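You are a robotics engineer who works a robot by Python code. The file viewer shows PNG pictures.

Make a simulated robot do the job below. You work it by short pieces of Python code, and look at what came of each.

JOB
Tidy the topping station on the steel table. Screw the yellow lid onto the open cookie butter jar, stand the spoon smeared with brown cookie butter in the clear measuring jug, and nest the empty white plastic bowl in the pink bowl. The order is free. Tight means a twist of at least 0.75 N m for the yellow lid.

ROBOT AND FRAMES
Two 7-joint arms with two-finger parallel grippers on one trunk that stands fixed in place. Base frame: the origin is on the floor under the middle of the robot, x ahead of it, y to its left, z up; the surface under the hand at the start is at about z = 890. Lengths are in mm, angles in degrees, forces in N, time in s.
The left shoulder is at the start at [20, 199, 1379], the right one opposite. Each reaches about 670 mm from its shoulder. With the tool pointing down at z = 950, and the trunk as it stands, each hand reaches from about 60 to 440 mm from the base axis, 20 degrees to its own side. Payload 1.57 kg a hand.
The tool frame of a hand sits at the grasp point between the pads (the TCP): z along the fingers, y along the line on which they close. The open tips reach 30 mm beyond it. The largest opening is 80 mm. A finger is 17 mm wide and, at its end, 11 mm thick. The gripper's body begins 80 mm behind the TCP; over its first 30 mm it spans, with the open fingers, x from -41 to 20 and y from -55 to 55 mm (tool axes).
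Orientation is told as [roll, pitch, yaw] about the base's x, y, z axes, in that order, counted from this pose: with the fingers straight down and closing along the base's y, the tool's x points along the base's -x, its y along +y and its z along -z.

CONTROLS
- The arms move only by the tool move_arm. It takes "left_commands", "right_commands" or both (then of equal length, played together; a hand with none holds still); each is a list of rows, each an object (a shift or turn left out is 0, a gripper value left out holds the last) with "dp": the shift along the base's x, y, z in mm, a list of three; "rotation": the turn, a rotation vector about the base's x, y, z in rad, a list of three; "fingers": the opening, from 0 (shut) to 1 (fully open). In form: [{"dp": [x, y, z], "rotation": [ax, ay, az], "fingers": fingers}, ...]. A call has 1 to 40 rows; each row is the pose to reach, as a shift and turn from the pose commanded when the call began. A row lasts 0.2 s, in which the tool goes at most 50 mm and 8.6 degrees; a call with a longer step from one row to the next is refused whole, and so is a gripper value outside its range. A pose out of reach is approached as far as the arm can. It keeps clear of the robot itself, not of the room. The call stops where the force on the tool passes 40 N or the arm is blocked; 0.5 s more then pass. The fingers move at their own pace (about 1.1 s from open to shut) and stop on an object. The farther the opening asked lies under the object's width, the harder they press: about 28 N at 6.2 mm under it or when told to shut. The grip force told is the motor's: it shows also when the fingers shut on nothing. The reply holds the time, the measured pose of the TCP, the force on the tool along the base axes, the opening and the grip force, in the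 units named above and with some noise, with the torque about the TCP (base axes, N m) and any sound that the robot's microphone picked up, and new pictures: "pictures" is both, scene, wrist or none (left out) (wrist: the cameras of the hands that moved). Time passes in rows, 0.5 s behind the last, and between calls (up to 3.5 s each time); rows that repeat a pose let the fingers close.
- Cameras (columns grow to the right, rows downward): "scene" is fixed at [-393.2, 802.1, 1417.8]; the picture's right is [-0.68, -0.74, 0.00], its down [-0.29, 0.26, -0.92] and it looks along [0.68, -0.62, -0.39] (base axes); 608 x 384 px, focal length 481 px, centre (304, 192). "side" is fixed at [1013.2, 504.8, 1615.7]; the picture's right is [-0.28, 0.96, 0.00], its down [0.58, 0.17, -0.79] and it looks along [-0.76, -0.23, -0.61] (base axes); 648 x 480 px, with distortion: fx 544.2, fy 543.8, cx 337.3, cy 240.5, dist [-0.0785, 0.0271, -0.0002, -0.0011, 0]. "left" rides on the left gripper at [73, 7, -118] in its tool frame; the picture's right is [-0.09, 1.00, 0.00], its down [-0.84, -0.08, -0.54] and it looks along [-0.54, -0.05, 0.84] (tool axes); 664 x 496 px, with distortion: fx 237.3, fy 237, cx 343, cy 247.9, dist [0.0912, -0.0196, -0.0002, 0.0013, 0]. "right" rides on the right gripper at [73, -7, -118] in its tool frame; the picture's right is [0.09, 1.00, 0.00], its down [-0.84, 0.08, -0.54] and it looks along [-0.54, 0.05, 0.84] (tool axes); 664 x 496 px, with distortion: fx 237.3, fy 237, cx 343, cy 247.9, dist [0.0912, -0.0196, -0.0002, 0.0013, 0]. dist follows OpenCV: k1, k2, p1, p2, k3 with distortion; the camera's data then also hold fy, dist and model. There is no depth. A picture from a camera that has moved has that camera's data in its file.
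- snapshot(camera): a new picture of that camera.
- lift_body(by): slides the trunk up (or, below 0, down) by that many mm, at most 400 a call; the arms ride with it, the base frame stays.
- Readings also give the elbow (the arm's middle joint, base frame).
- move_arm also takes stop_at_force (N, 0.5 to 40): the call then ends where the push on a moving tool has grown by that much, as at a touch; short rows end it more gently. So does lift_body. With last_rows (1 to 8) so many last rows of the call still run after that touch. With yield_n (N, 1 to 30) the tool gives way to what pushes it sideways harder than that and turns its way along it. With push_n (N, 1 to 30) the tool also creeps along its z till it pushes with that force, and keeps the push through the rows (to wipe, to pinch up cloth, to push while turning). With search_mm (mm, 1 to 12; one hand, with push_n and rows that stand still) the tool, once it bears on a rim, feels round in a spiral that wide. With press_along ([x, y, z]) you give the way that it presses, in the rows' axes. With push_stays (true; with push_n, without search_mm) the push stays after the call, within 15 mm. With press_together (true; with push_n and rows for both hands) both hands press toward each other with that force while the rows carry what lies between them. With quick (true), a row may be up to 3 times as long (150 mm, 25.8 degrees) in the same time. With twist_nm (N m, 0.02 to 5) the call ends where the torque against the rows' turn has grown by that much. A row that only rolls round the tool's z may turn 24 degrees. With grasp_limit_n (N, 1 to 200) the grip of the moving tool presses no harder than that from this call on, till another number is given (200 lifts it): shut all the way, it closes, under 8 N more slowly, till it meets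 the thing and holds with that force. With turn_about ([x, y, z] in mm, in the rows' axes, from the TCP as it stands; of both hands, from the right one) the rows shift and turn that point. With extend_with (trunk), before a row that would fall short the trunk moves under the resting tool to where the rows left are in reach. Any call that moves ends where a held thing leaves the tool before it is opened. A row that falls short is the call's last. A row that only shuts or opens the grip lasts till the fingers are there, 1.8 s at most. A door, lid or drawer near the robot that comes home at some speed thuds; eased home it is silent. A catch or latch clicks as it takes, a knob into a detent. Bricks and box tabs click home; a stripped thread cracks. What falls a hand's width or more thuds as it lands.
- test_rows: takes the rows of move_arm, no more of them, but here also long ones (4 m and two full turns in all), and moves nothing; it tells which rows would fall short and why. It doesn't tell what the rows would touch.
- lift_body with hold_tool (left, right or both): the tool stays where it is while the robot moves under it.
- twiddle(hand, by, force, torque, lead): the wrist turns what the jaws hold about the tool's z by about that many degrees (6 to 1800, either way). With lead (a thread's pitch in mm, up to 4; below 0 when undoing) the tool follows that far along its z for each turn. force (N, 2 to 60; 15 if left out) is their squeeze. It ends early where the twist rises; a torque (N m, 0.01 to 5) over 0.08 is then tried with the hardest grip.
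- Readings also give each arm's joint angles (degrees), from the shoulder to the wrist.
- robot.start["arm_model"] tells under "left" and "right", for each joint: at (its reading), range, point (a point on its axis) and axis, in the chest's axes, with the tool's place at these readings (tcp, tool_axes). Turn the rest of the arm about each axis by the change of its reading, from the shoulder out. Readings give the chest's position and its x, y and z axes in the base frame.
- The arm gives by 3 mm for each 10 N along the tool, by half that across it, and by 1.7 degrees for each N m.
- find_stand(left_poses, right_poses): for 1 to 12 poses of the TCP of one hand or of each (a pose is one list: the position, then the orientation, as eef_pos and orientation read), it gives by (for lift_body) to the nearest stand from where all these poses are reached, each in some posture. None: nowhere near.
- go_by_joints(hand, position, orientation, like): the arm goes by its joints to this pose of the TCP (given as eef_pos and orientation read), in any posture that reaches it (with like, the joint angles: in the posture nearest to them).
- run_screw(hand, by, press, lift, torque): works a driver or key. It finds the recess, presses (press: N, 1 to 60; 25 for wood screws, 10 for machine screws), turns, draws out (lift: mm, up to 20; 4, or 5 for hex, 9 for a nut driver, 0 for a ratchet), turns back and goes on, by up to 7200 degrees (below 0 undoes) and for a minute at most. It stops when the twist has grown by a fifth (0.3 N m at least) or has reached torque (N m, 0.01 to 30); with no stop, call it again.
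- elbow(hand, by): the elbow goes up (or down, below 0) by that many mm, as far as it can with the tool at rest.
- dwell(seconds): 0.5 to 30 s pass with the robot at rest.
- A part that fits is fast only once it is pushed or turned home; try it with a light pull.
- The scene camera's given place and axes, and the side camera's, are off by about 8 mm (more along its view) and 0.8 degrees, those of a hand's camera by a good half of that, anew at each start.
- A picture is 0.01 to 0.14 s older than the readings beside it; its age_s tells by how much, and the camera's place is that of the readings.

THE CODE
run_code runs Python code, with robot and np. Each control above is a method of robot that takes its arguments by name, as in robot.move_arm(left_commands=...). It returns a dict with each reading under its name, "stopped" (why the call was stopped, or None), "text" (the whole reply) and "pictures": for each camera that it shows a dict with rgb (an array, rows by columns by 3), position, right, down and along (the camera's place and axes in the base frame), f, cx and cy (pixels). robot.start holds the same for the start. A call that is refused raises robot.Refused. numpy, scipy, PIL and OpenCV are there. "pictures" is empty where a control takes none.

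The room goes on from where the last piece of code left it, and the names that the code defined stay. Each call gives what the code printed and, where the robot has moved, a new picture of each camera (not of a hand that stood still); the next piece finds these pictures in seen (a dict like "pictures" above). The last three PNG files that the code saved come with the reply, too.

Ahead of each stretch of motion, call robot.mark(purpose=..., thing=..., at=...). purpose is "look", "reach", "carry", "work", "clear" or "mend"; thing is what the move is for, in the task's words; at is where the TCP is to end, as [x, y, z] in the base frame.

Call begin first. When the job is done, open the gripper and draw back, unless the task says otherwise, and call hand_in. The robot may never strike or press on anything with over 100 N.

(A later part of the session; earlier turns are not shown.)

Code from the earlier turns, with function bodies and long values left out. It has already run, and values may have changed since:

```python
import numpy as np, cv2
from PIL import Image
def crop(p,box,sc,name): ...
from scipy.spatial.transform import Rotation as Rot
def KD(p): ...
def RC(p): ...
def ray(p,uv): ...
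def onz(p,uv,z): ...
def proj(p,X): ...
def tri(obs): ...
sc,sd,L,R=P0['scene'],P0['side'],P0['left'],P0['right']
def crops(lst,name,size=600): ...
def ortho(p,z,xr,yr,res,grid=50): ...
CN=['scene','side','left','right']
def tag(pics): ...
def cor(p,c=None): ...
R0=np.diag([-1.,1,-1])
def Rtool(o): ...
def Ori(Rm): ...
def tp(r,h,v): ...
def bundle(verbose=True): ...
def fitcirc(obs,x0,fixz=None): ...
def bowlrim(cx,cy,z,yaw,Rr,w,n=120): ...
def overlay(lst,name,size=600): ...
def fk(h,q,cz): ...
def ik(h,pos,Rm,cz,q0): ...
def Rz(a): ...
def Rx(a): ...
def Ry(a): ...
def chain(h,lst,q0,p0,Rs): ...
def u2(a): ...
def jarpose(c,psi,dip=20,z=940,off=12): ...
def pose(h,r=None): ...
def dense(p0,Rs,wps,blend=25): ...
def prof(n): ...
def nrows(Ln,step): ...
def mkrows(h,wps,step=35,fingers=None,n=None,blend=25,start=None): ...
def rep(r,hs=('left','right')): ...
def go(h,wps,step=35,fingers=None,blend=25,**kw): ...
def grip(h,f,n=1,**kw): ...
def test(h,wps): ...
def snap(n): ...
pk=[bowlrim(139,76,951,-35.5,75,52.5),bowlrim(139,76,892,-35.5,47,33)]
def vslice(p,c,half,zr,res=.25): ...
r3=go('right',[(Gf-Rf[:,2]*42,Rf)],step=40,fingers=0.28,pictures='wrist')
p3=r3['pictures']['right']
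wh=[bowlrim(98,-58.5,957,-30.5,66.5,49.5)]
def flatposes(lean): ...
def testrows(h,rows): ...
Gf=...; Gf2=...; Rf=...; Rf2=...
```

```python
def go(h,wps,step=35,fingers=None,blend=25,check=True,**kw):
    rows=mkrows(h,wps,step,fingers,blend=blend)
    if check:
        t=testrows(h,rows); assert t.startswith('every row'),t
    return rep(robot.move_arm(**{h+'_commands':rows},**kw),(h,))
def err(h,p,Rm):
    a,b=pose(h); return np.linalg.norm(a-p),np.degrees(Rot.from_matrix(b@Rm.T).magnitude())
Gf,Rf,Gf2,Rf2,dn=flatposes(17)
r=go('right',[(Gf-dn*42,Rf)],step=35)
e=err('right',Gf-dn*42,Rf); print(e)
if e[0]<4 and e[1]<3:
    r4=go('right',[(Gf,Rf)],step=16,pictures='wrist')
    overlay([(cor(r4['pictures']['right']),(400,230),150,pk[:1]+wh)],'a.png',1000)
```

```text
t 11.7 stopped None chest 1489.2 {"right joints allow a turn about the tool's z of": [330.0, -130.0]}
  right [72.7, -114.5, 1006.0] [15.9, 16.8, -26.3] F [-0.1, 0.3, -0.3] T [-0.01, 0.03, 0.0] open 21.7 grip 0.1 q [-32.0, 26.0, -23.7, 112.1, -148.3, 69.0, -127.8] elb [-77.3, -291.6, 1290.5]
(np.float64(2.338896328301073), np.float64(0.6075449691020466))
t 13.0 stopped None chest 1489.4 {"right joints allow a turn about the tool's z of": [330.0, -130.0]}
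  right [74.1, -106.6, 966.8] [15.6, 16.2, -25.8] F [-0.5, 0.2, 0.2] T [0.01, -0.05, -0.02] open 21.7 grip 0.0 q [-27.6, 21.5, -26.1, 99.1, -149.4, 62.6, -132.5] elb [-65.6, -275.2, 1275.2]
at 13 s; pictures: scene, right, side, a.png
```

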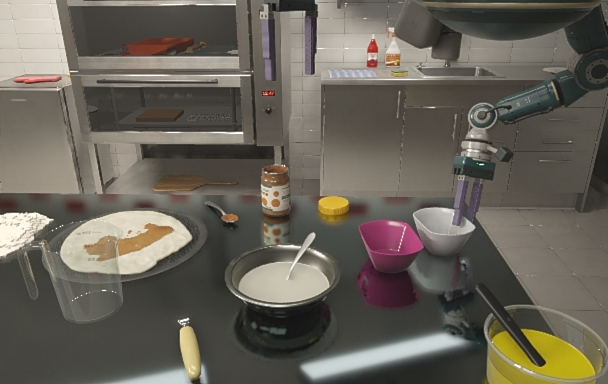

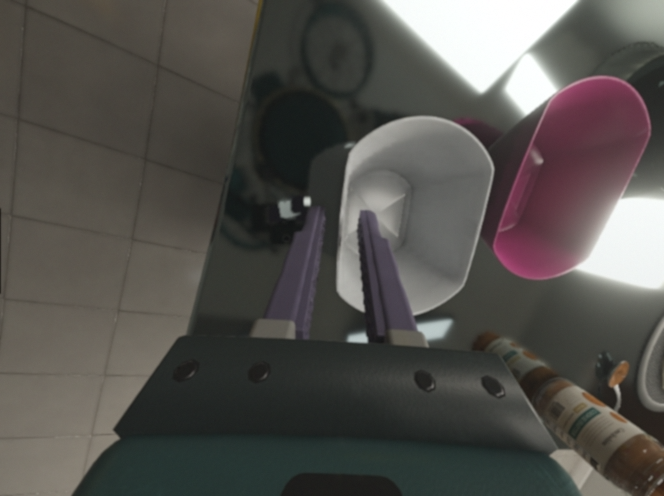

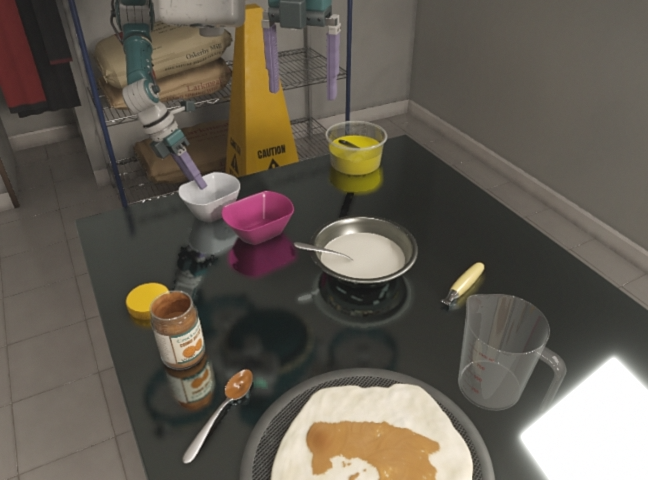

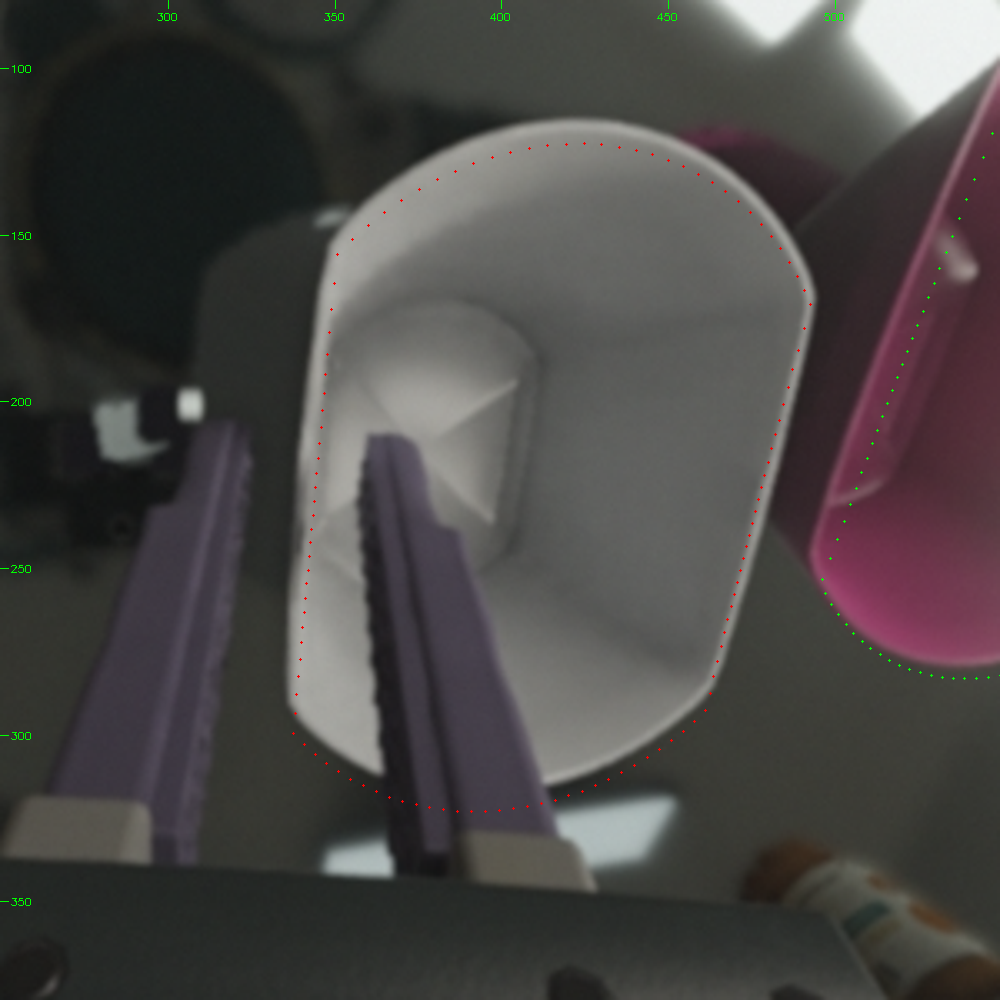

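```python
r5=rep(robot.move_arm(right_commands=[{'fingers':0.012}]*3,grasp_limit_n=7,pictures='wrist'),('right',))
overlay([(cor(r5['pictures']['right']),(400,230),150,pk[:1]+wh)],'a.png',1000)
```

```text
t 15.3 stopped None chest 1489.4 {'left_mean force': [0.0, -0.11, -0.2], 'right_mean force': [0.26, 0.15, 1.7], "right joints allow a turn about the tool's z of": [330.0, -130.0]}
  right [74.4, -106.6, 967.2] [15.7, 16.1, -25.8] F [-0.6, 0.3, 3.1] T [0.16, -0.17, -0.02] open 2.5 grip 9.1 q [-27.7, 21.6, -26.1, 99.3, -149.5, 62.4, -132.4] elb [-65.4, -278.7, 1278.9]
at 15 s; pictures: scene, right, side, a.png
```

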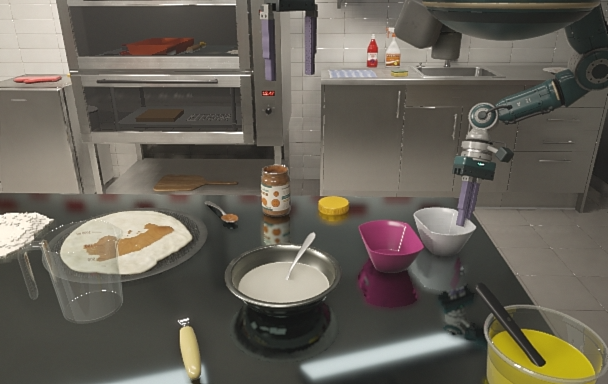

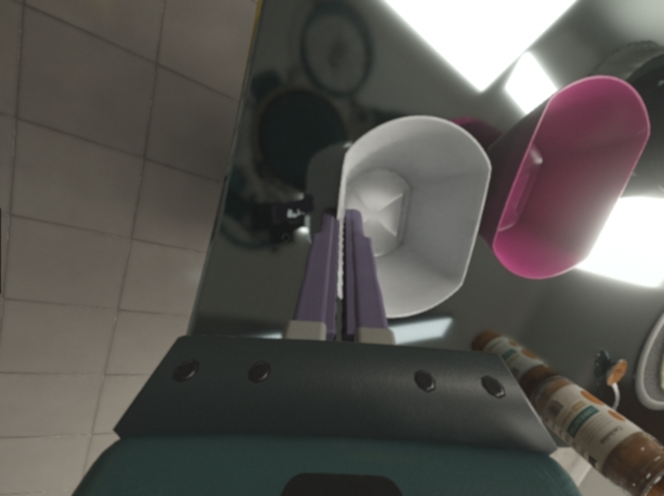

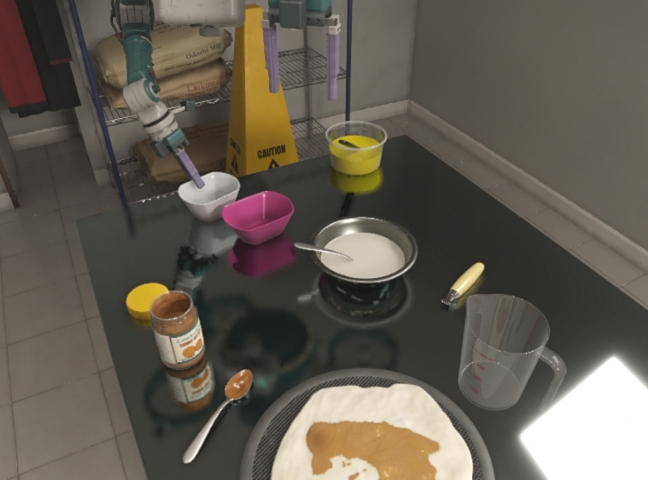

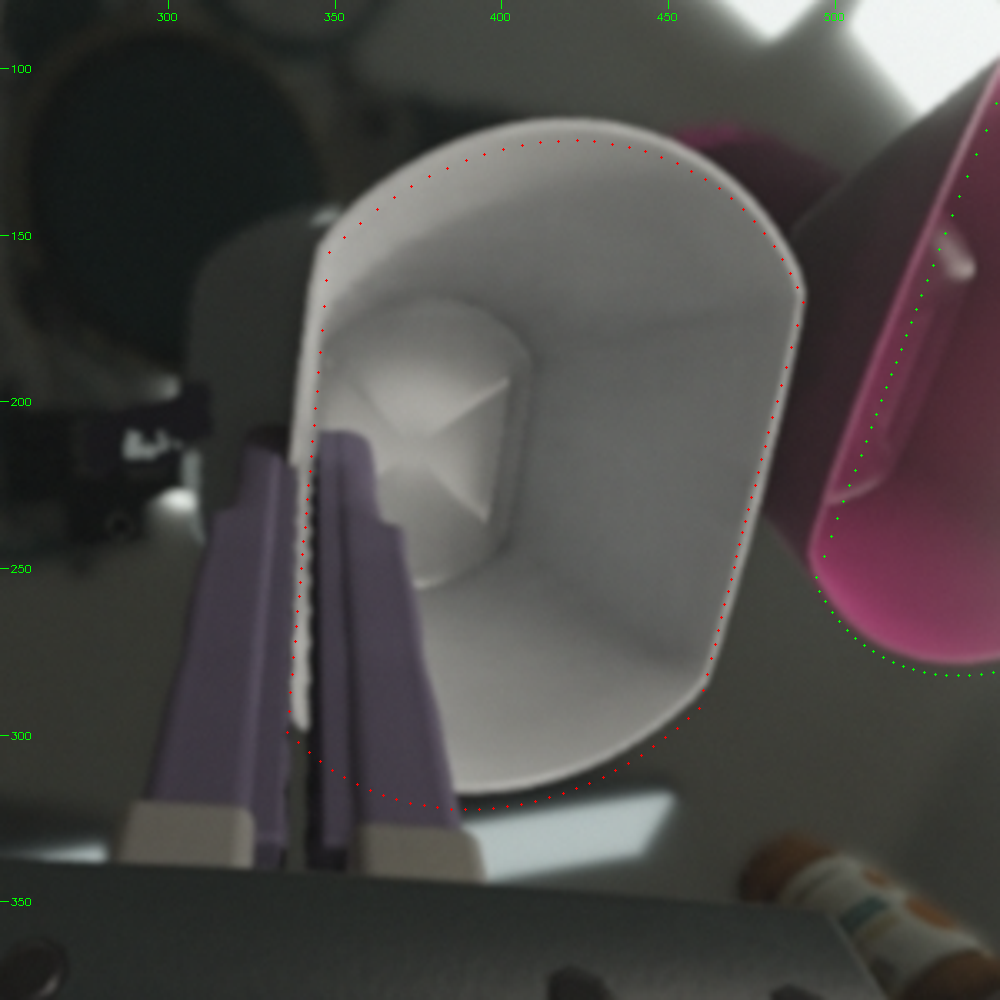

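```python
pg,Rg=pose('right')
Rt=Rz(-5)@Rg; Gt=np.array([139,76,972])+Rz(-5)@(pg-[97.7,-59,957])
robot.mark(purpose='carry',thing='empty white plastic bowl',at=Gt.tolist())
r6=go('right',[(pg+[0,0,88],Rg),(Gt+[0,0,70],Rt)],step=24,blend=18,pictures='wrist')
Q6={n:snap(n) for n in ('scene','side','left','right')}
def moved(C,r0,r,h='right'):
    a,A=pose(h,r0); b,B=pose(h,r); return (C-a)@A@B.T+b
wh0=[bowlrim(97.7,-59,957,-30.5,66.5,49.5),bowlrim(97.7,-59,892,-30.5,38,28)]
w=[moved(C,r5,r6) for C in wh0]
overlay([(cor(Q6['scene']),(400,225),65,pk[:1]+w),(cor(Q6['side']),(250,190),65,pk[:1]+w),(cor(Q6['left']),(210,60),90,pk[:1]+w)],'a.png')
overlay([(cor(Q6['right']),(400,230),150,pk[:1]+w)],'b.png',1000)
```

```text
t 18.4 stopped None chest 1489.1 {"right joints allow a turn about the tool's z of": [270.0, -180.0]}
  right [111.8, 31.8, 1051.6] [15.3, 16.1, -30.8] F [0.0, -0.3, -0.3] T [-0.05, 0.01, -0.02] open 2.3 grip 7.8 q [-9.6, 10.1, -51.8, 109.6, -164.1, 82.1, -94.9] elb [-6.6, -219.7, 1251.6]
at 18 s; pictures: scene, right, side, a.png, b.png
```

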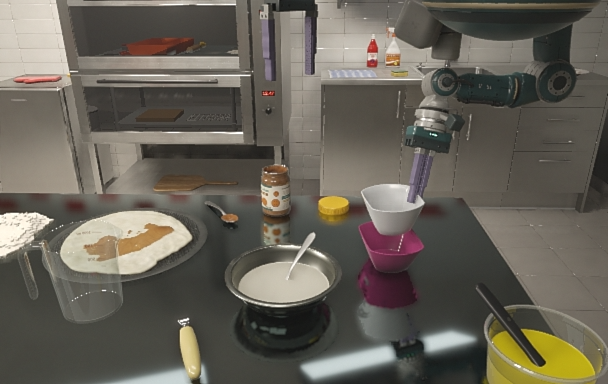

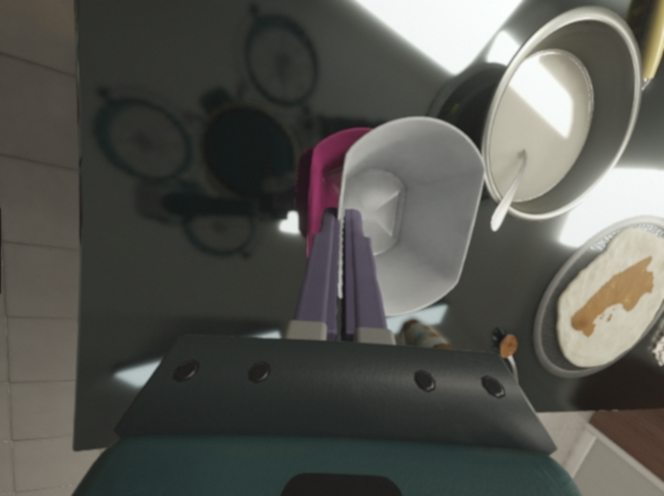

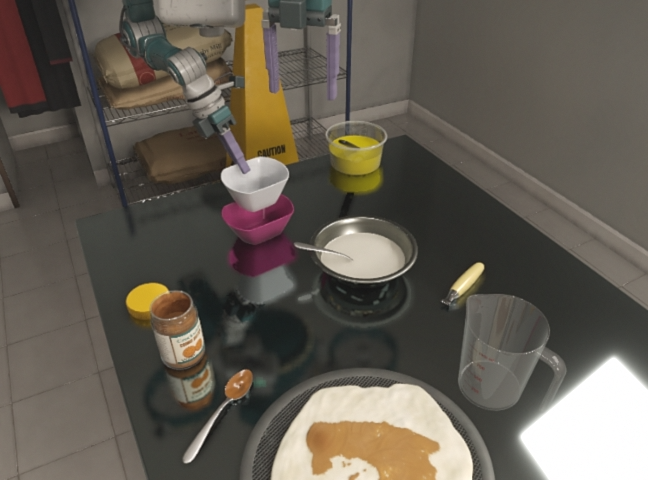

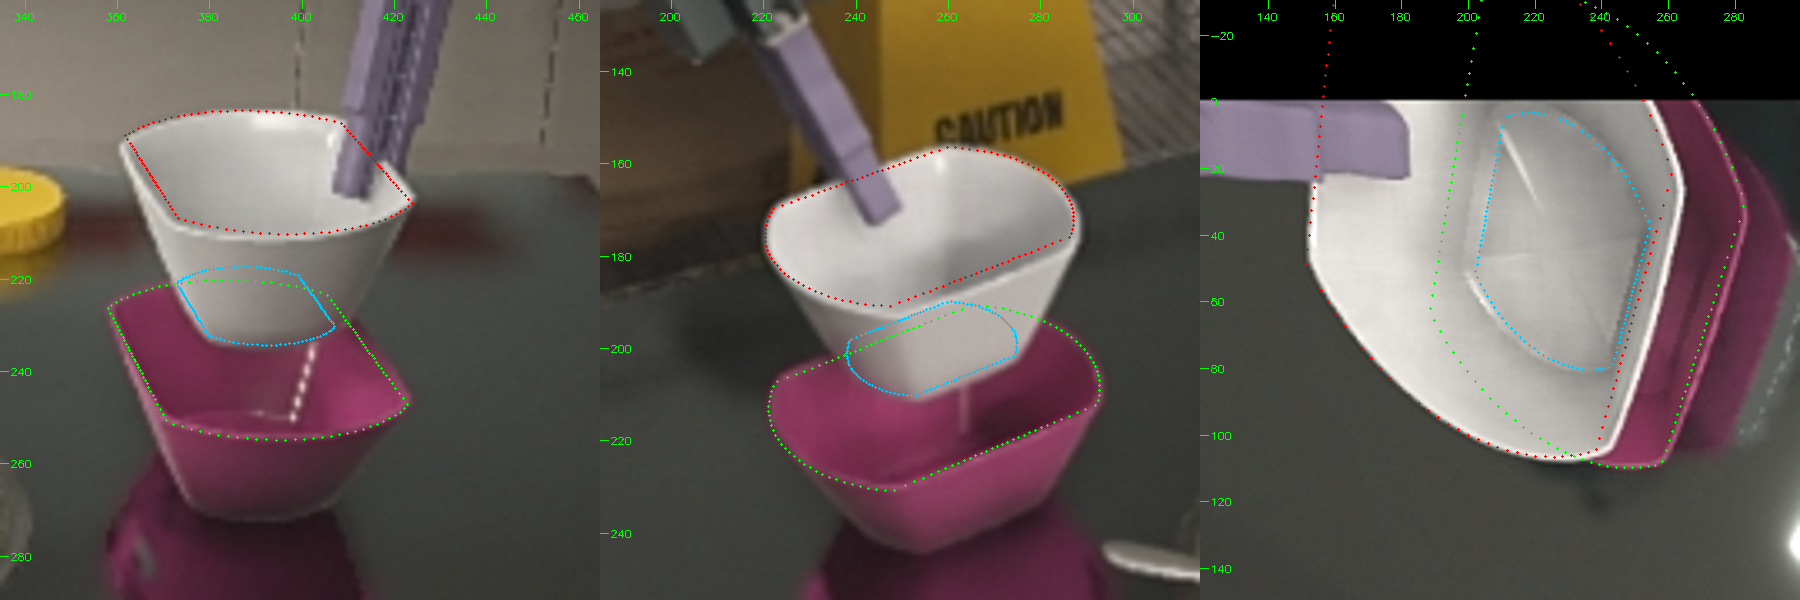

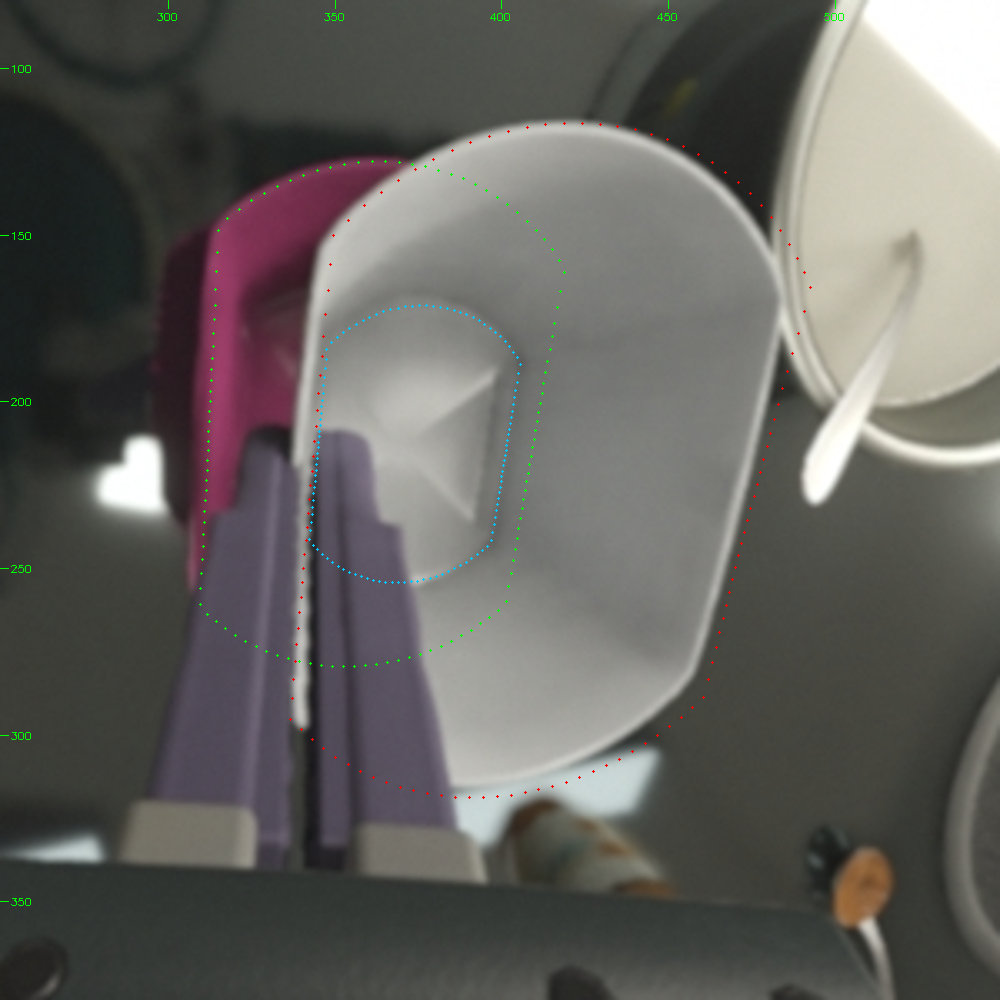

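```python
def tipcorners(p,Rm,op): return np.array([p+Rm@[x,s*(op/2+y),30] for x in (-8.5,8.5) for s in (-1,1) for y in (0,11)])
p,Rm=pose('right'); Rt2=Rot.from_rotvec(u2(-35.5)*np.radians(1.5)).as_matrix()@Rm
tipc=p+Rm[:,2]*30
pt=tipc-Rt2[:,2]*30+[-.3,-.5,0]; pt[2]+=952-tipcorners(pt,Rt2,6)[:,2].min(); print(pt,Gt)
r7=go('right',[(pt,Rt2)],step=14,pictures='wrist')
Q7={n:snap(n) for n in ('scene','side','left')}
overlay([(cor(Q7['scene']),(395,235),45,pk[:1]),(cor(Q7['side']),(258,205),48,pk[:1]),(cor(Q7['left']),(230,55),65,pk[:1])],'a.png')
```

```text
[111.0788231   30.70953176 985.84442304] [111.64005018  30.61186118 982.2       ]
t 20.5 stopped None chest 1488.8 {"right joints allow a turn about the tool's z of": [280.0, -170.0]}
  right [112.7, 30.1, 987.3] [17.1, 16.0, -30.3] F [0.1, 0.1, -0.6] T [-0.05, 0.05, 0.02] open 2.3 grip 8.0 q [-5.9, 11.4, -55.5, 91.0, -159.9, 63.0, -97.6] elb [8.8, -224.0, 1249.7]
at 20 s; pictures: scene, right, side, a.png
```

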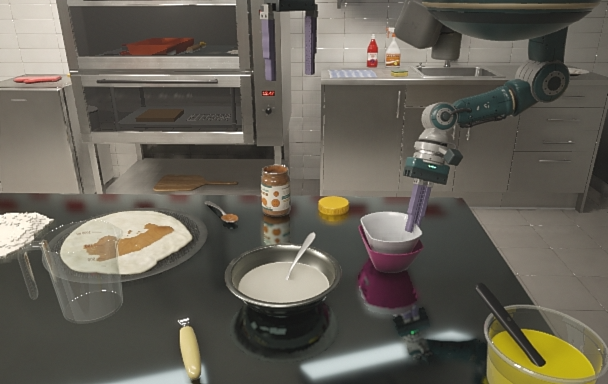

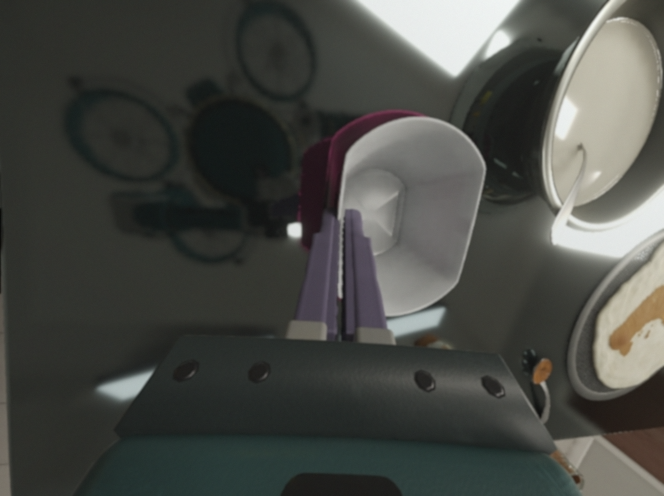

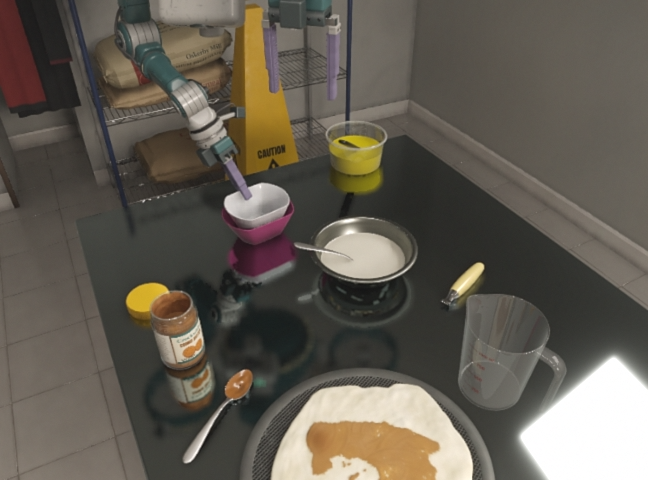

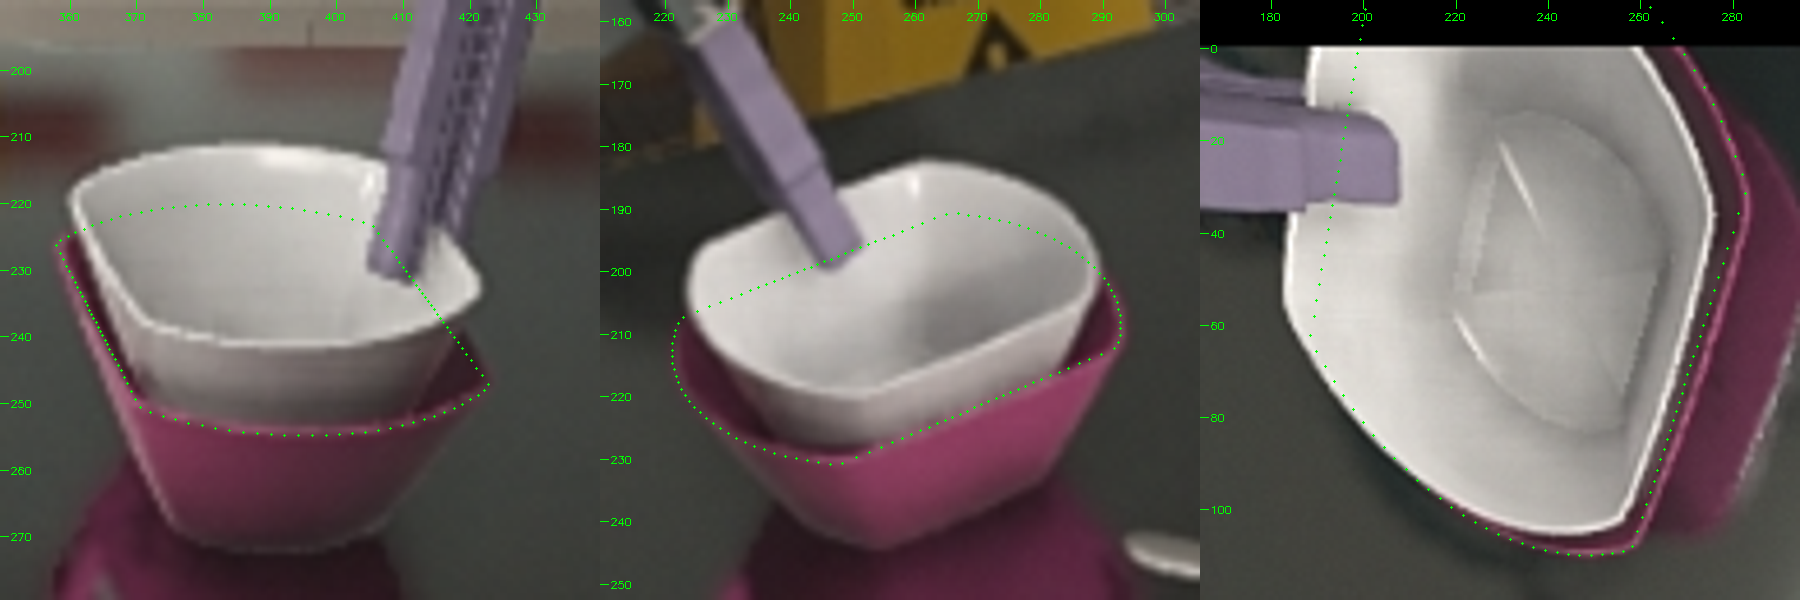

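```python
robot.mark(purpose='clear',thing='empty white plastic bowl',at=[115,22,1035])
r8=grip('right',0.16,1,pictures='wrist')
Q8={n:snap(n) for n in ('scene','side','left')}
wn=[bowlrim(139,76,960,-35.5,66.5,49.5)]
overlay([(cor(Q8['scene']),(395,235),45,wn),(cor(Q8['side']),(258,205),48,wn),(cor(r8['pictures']['right']),(400,220),120,wn)],'a.png')
```

```text
t 21.2 stopped None chest 1488.8 {'left_mean force': [-0.24, -0.06, -0.11], 'right_mean force': [-0.25, 0.13, -0.75], "right joints allow a turn about the tool's z of": [280.0, -170.0]}
  right [112.7, 30.3, 986.9] [17.1, 16.0, -30.3] F [-1.5, -1.5, -0.6] T [0.02, 0.01, 0.0] open 12.9 grip 0.0 q [-5.8, 11.3, -55.5, 90.9, -159.9, 62.9, -97.6] elb [10.1, -224.6, 1251.2]
at 21 s; pictures: scene, right, side, a.png
```

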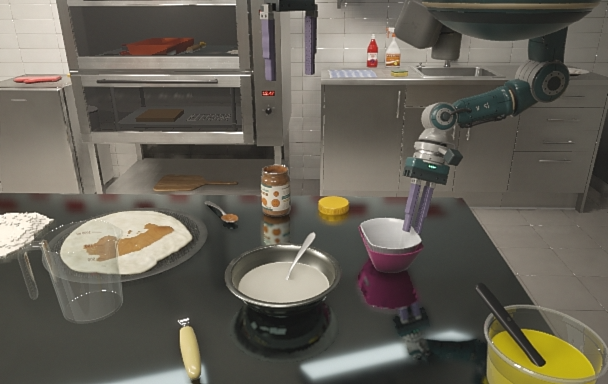

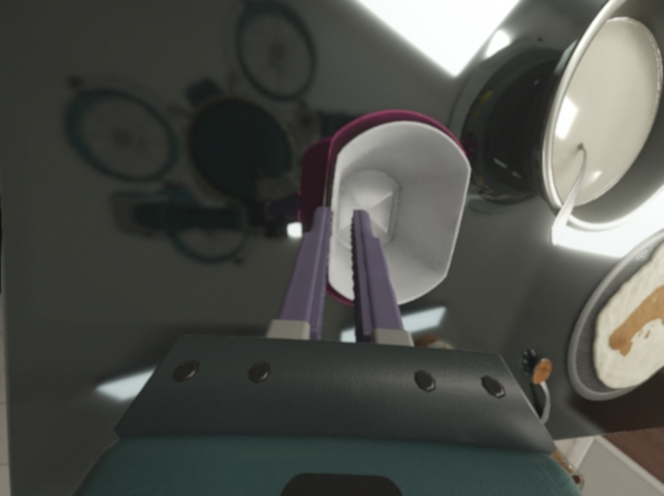

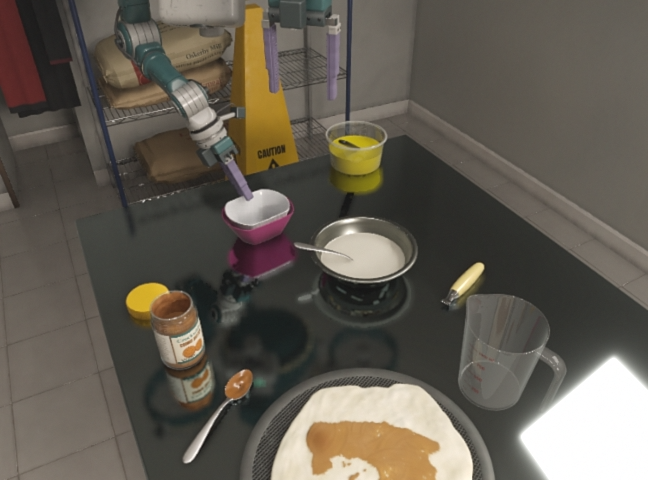

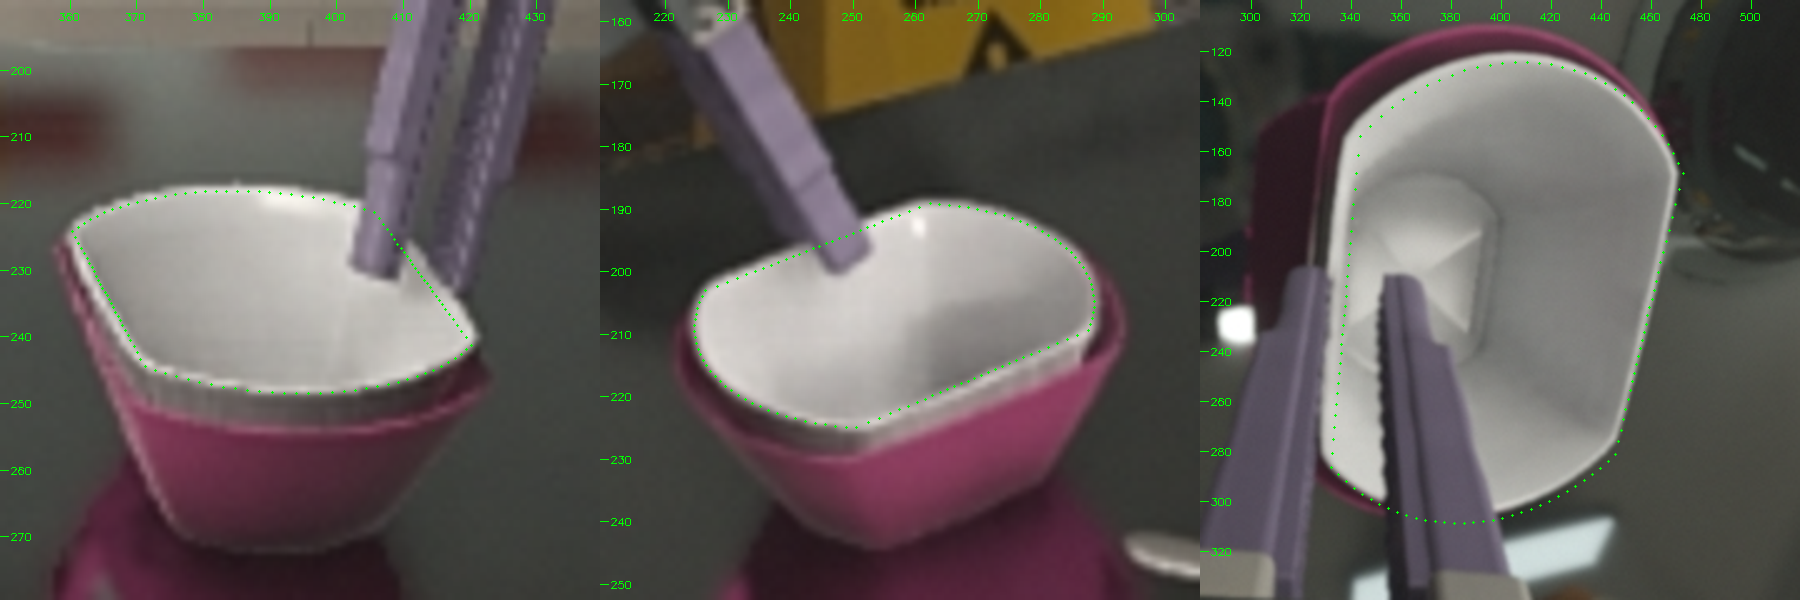

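```python
p,Rm=pose('right'); Rl=Rtool([0,0,35])
pj,Rj=jarpose((490,85),-55)
wl=[(pj-85*Rj[:,2]+[0,0,260],Rj)]
wr=[(p+[6,-10,55],Rm),([365,-35,1075],Rl)]
n=max(len(mkrows('left',wl,41)),len(mkrows('right',wr,41)))
rl=mkrows('left',wl,n=n); rr=mkrows('right',wr,n=n,blend=20)
for row in rr:
    if row['dp'][2]>45: row['fingers']=1.0
t=robot.test_rows(left_commands=rl,right_commands=rr)['text']; print(n,t)
if t.startswith('every'):
    robot.mark(purpose='reach',thing='yellow lid',at=[402,-34,926])
    r9=rep(robot.move_arm(left_commands=rl,right_commands=rr,grasp_limit_n=200,pictures='wrist'))
```

```text
20 every row is in reach
t 25.6 stopped None chest 1490.1 {"left joints allow a turn about the tool's z of": [100.0, -320.0], "right joints allow a turn about the tool's z of": [350.0, -10.0]}
  left [436.8, 158.9, 1234.4] [0.7, 69.9, 125.6] F [0.0, 0.3, -0.1] T [-0.02, -0.02, 0.0] open 80.1 grip 0.1 q [30.5, 53.0, -46.2, 84.9, -50.7, 33.5, -79.1] elb [116.9, 378.7, 1358.0]
  right [363.9, -35.0, 1071.8] [0.0, 0.1, 35.1] F [0.0, -0.9, -0.5] T [0.03, -0.03, -0.04] open 79.5 grip 0.0 q [49.5, 2.0, -69.7, 53.9, -132.7, 79.3, -166.5] elb [209.8, -182.5, 1339.9]
at 26 s; pictures: scene, right, left, side
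```

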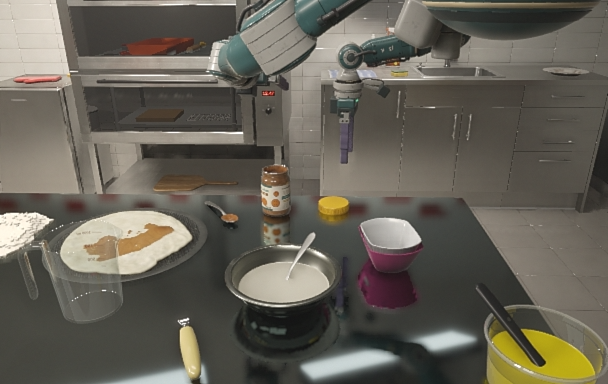

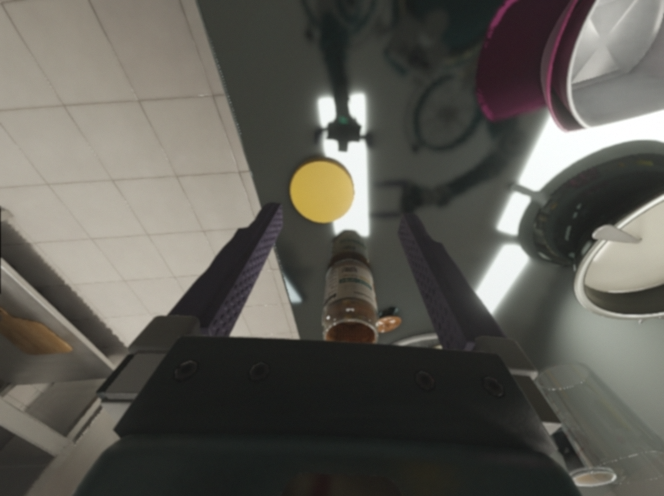

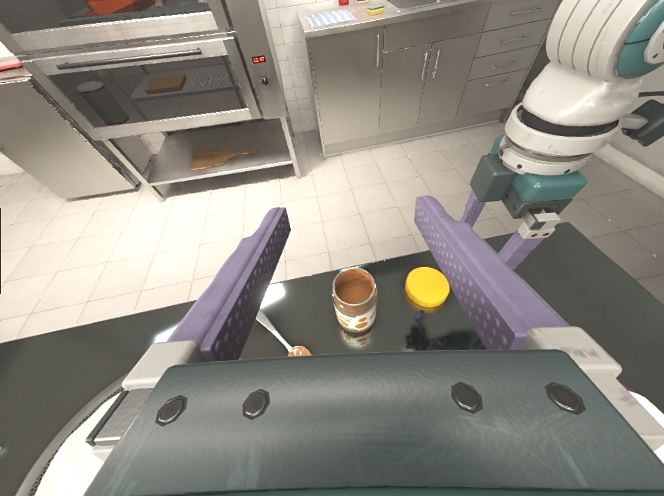

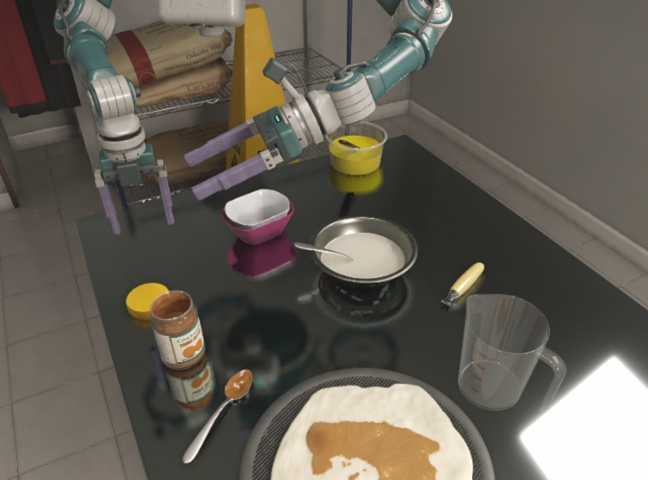

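```python
tag(seen); Q9=dict(seen)
rep(robot.lift_body(by=-90))
r10=rep(robot.lift_body(by=-165,hold_tool='right'))
Q10={n:snap(n) for n in CN}
def circ(c,z,r,n=60):
    a=np.linspace(0,2*np.pi,n,endpoint=False); return np.stack([c[0]+r*np.cos(a),c[1]+r*np.sin(a),np.full(n,float(z))],1)
cs=[circ((402.6,-34.2),910.5,38.9),circ((489.9,85.6),1006.5,32.5),circ((489.9,85.6),892,36)]
overlay([(cor(Q9['right']),(322,190),50,cs),(cor(Q9['left']),(390,295),70,cs)],'a.png',800)
overlay([(cor(Q10['right']),(320,240),100,cs),(cor(Q10['left']),(400,200),140,cs)],'b.png',900)
```

```text
t 27.2 stopped None chest 1400.2 {}
  left [437.2, 159.8, 1145.5] [0.3, 69.9, 125.2] F [-0.2, -0.4, -0.2] T [-0.01, -0.03, 0.04] open 80.1 grip 0.0 q [31.4, 53.8, -47.6, 85.2, -49.4, 33.0, -79.7] elb [119.6, 379.9, 1273.7]
  right [362.8, -34.7, 982.3] [0.0, 0.0, 35.1] F [0.5, -0.2, 0.1] T [0.0, 0.0, 0.03] open 79.5 grip 0.0 q [49.4, 2.3, -69.5, 54.8, -132.9, 79.7, -166.1] elb [207.3, -182.8, 1249.7]
t 30.1 stopped None chest 1233.7 {}
  left [436.8, 160.0, 979.7] [0.4, 69.9, 125.3] F [0.5, -0.7, -0.1] T [-0.02, 0.0, 0.01] open 80.1 grip 0.1 q [31.5, 53.9, -47.8, 85.4, -49.2, 32.8, -79.8] elb [118.4, 379.4, 1110.5]
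  right [363.1, -35.3, 983.7] [0.0, 0.0, 35.1] F [0.0, 1.0, -0.2] T [0.01, -0.01, -0.03] open 79.5 grip 0.0 q [63.0, 8.4, -60.3, 81.8, -121.7, 108.4, -154.0] elb [241.3, -212.1, 1136.9]
at 30 s; pictures: scene, right, left, side, a.png, b.png
```

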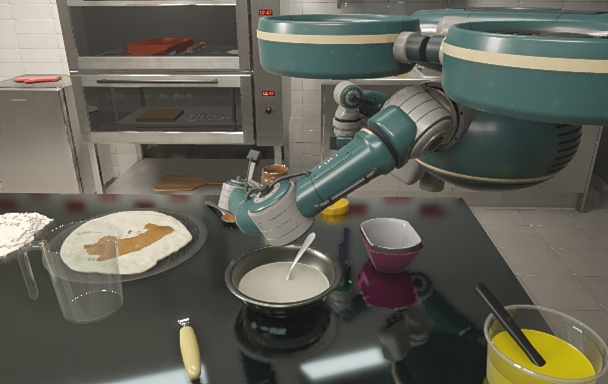

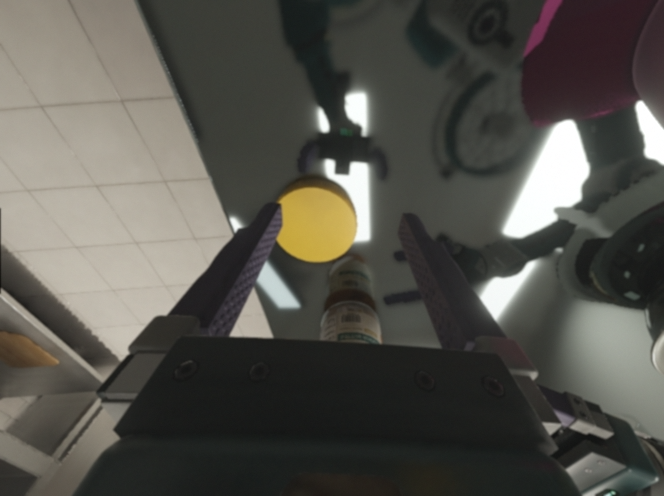

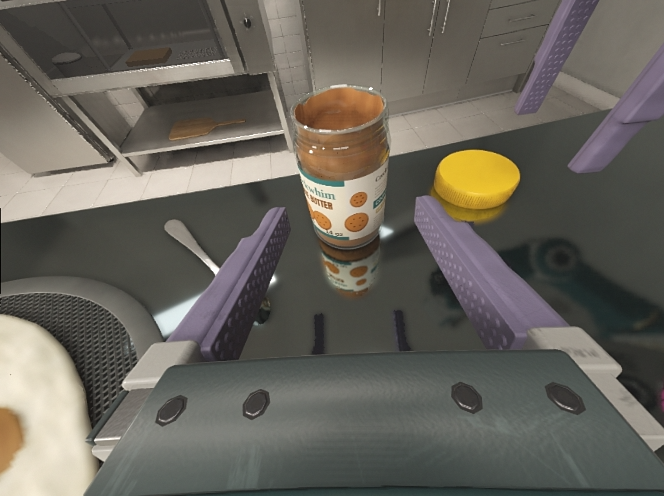

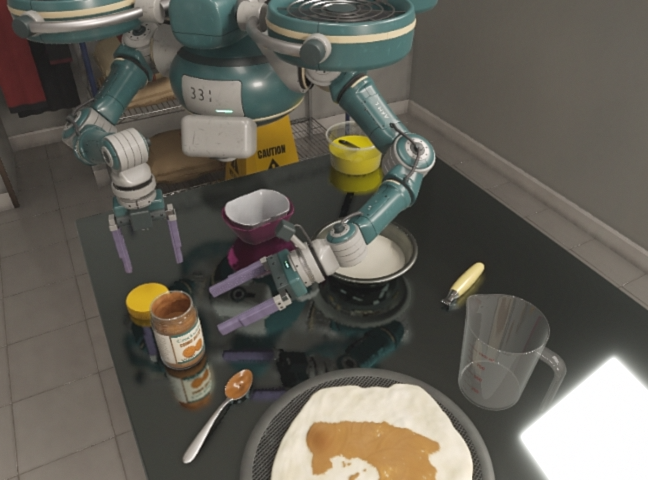

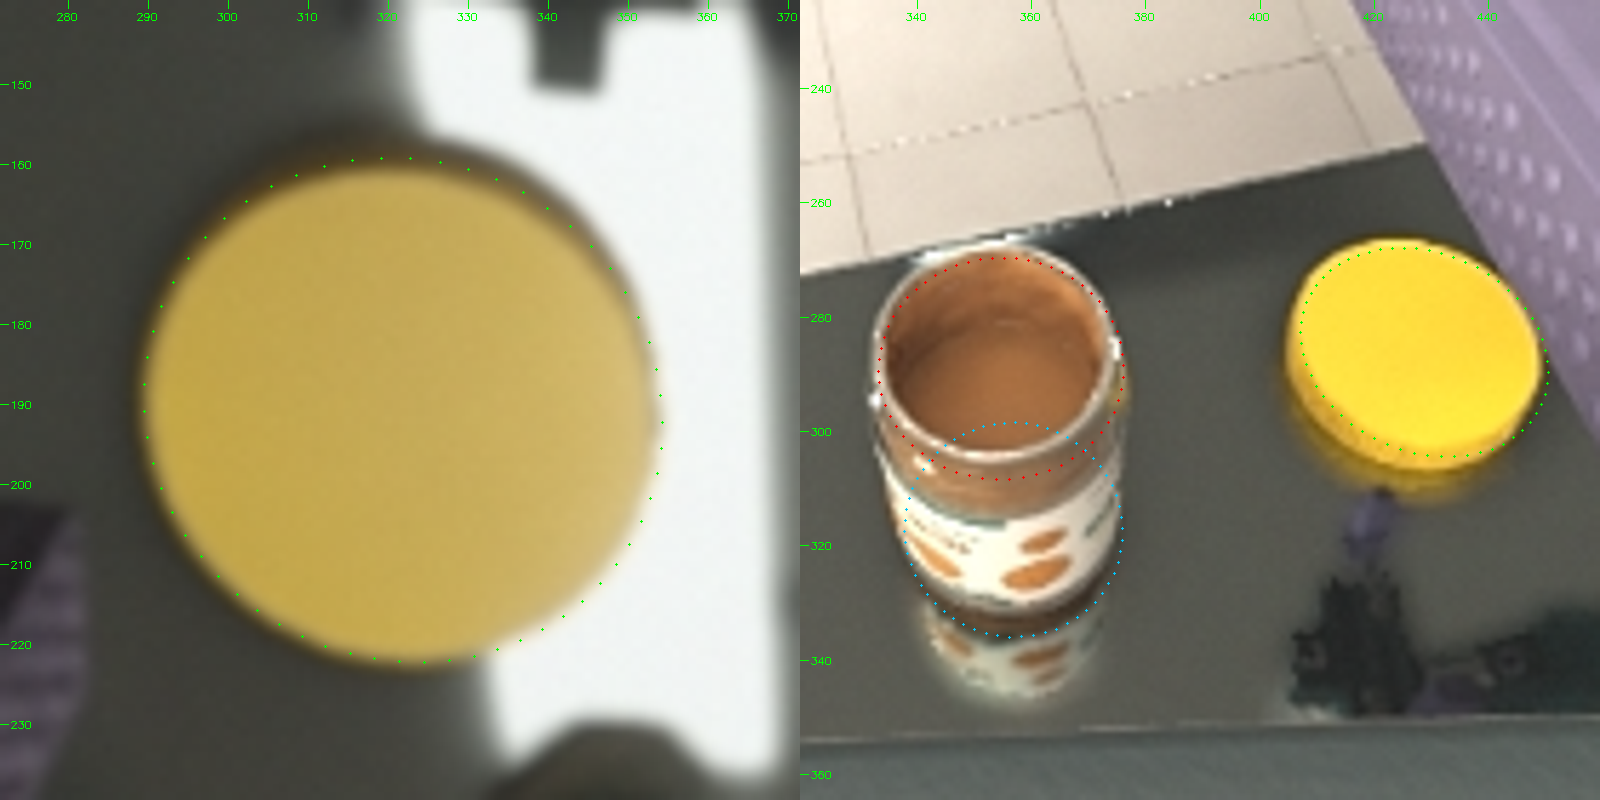

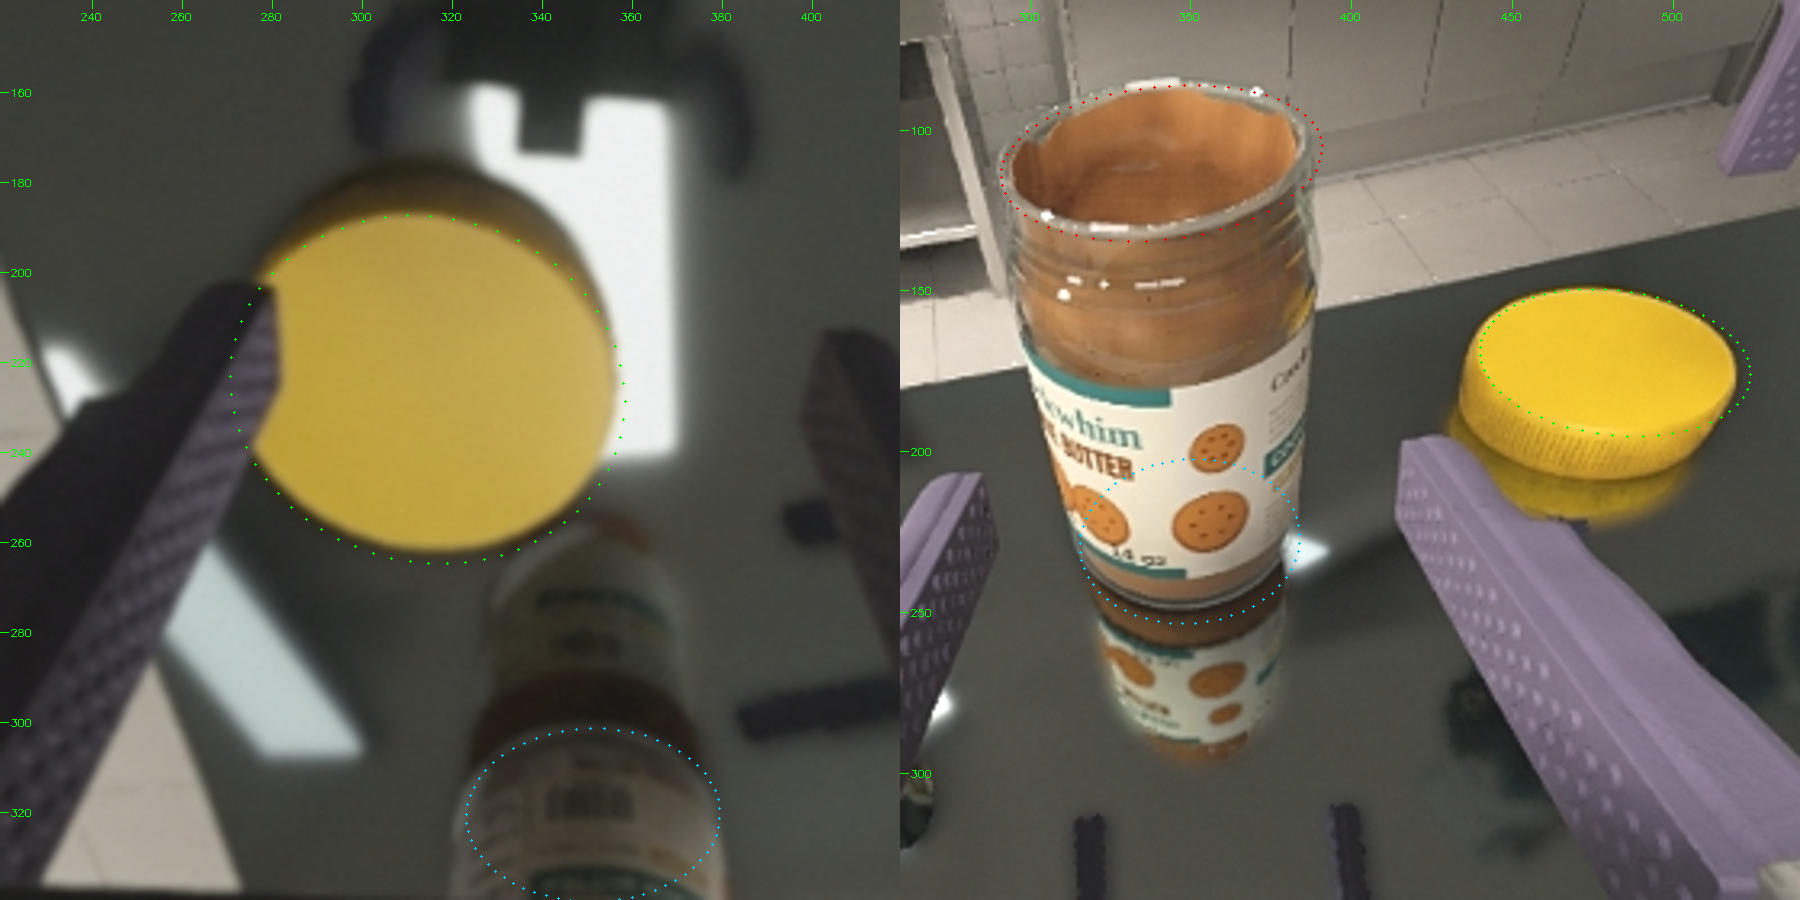

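```python
r11=go('right',[([402.5,-34.5,955],Rl)],step=22)
Q11={n:snap(n) for n in CN}
def yellow_edges(p,C,minc=25,half=7):
    im=p['rgb'].astype('f4'); Yw=(im[...,0]+im[...,1])/2-im[...,2]
    u=proj(p,C); t=np.roll(u,-1,0)-np.roll(u,1,0); t/=np.linalg.norm(t,axis=1)[:,None]
    nrm=np.stack([t[:,1],-t[:,0]],1); nrm*=np.sign(((u-u.mean(0))*nrm).sum(1))[:,None]
    s=np.arange(-half,half+.01,.25); out=[]
    for a,b in zip(u,nrm):
        xy=(a+s[:,None]*b).astype('f4'); v=cv2.remap(Yw,xy[None,:,0],xy[None,:,1],cv2.INTER_LINEAR)[0]
        g=-np.gradient(np.convolve(np.pad(v,3,'edge'),np.ones(7)/7,'valid')); i=int(g.argmax())
        if i<5 or i>len(s)-6 or v[i-5]-v[i+5]<minc: out.append([np.nan]*2); continue
        w=np.clip(g[i-5:i+6],0,None); out.append(a+b*(s[i-5:i+6]*w).sum()/w.sum())
    return np.array(out)
obs=[]
for pp in (R,Q9['right'],Q10['right'],Q11['right']):
    e=yellow_edges(cor(pp),circ((402.5,-34.5),910,38)); e=e[~np.isnan(e[:,0])]
    if pp is Q10['right']: e=e[e[:,0]>286]
    obs.append((cor(pp),e)); print(len(e),fitcirc([obs[-1]],[402,-34,910,38],910))
print(fitcirc(obs,[402,-34,910,38]))
overlay([(cor(Q11['right']),(340,220),80,cs),(cor(Q11['left']),(480,160),90,cs)],'b.png',900)
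```

```text
t 31.3 stopped None chest 1232.8 {"right joints allow a turn about the tool's z of": [350.0, -10.0]}
  right [401.6, -35.2, 954.1] [0.1, 0.1, 35.1] F [-0.2, -0.8, 0.8] T [-0.01, -0.02, 0.0] open 79.5 grip 0.0 q [68.6, 4.4, -68.7, 61.5, -118.0, 95.9, -163.4] elb [246.5, -193.2, 1154.3]
60 (array([401.68, -33.94, 910.  ,  39.47]), 0.31)
60 (array([403.24, -34.36, 910.  ,  38.5 ]), 0.38)
44 (array([401.32, -35.74, 910.  ,  37.62]), 0.69)
60 (array([403.45, -36.6 , 910.  ,  37.65]), 0.55)
(array([406.64, -33.56, 899.71,  39.99]), 0.76)
at 31 s; pictures: scene, right, side, b.png
```

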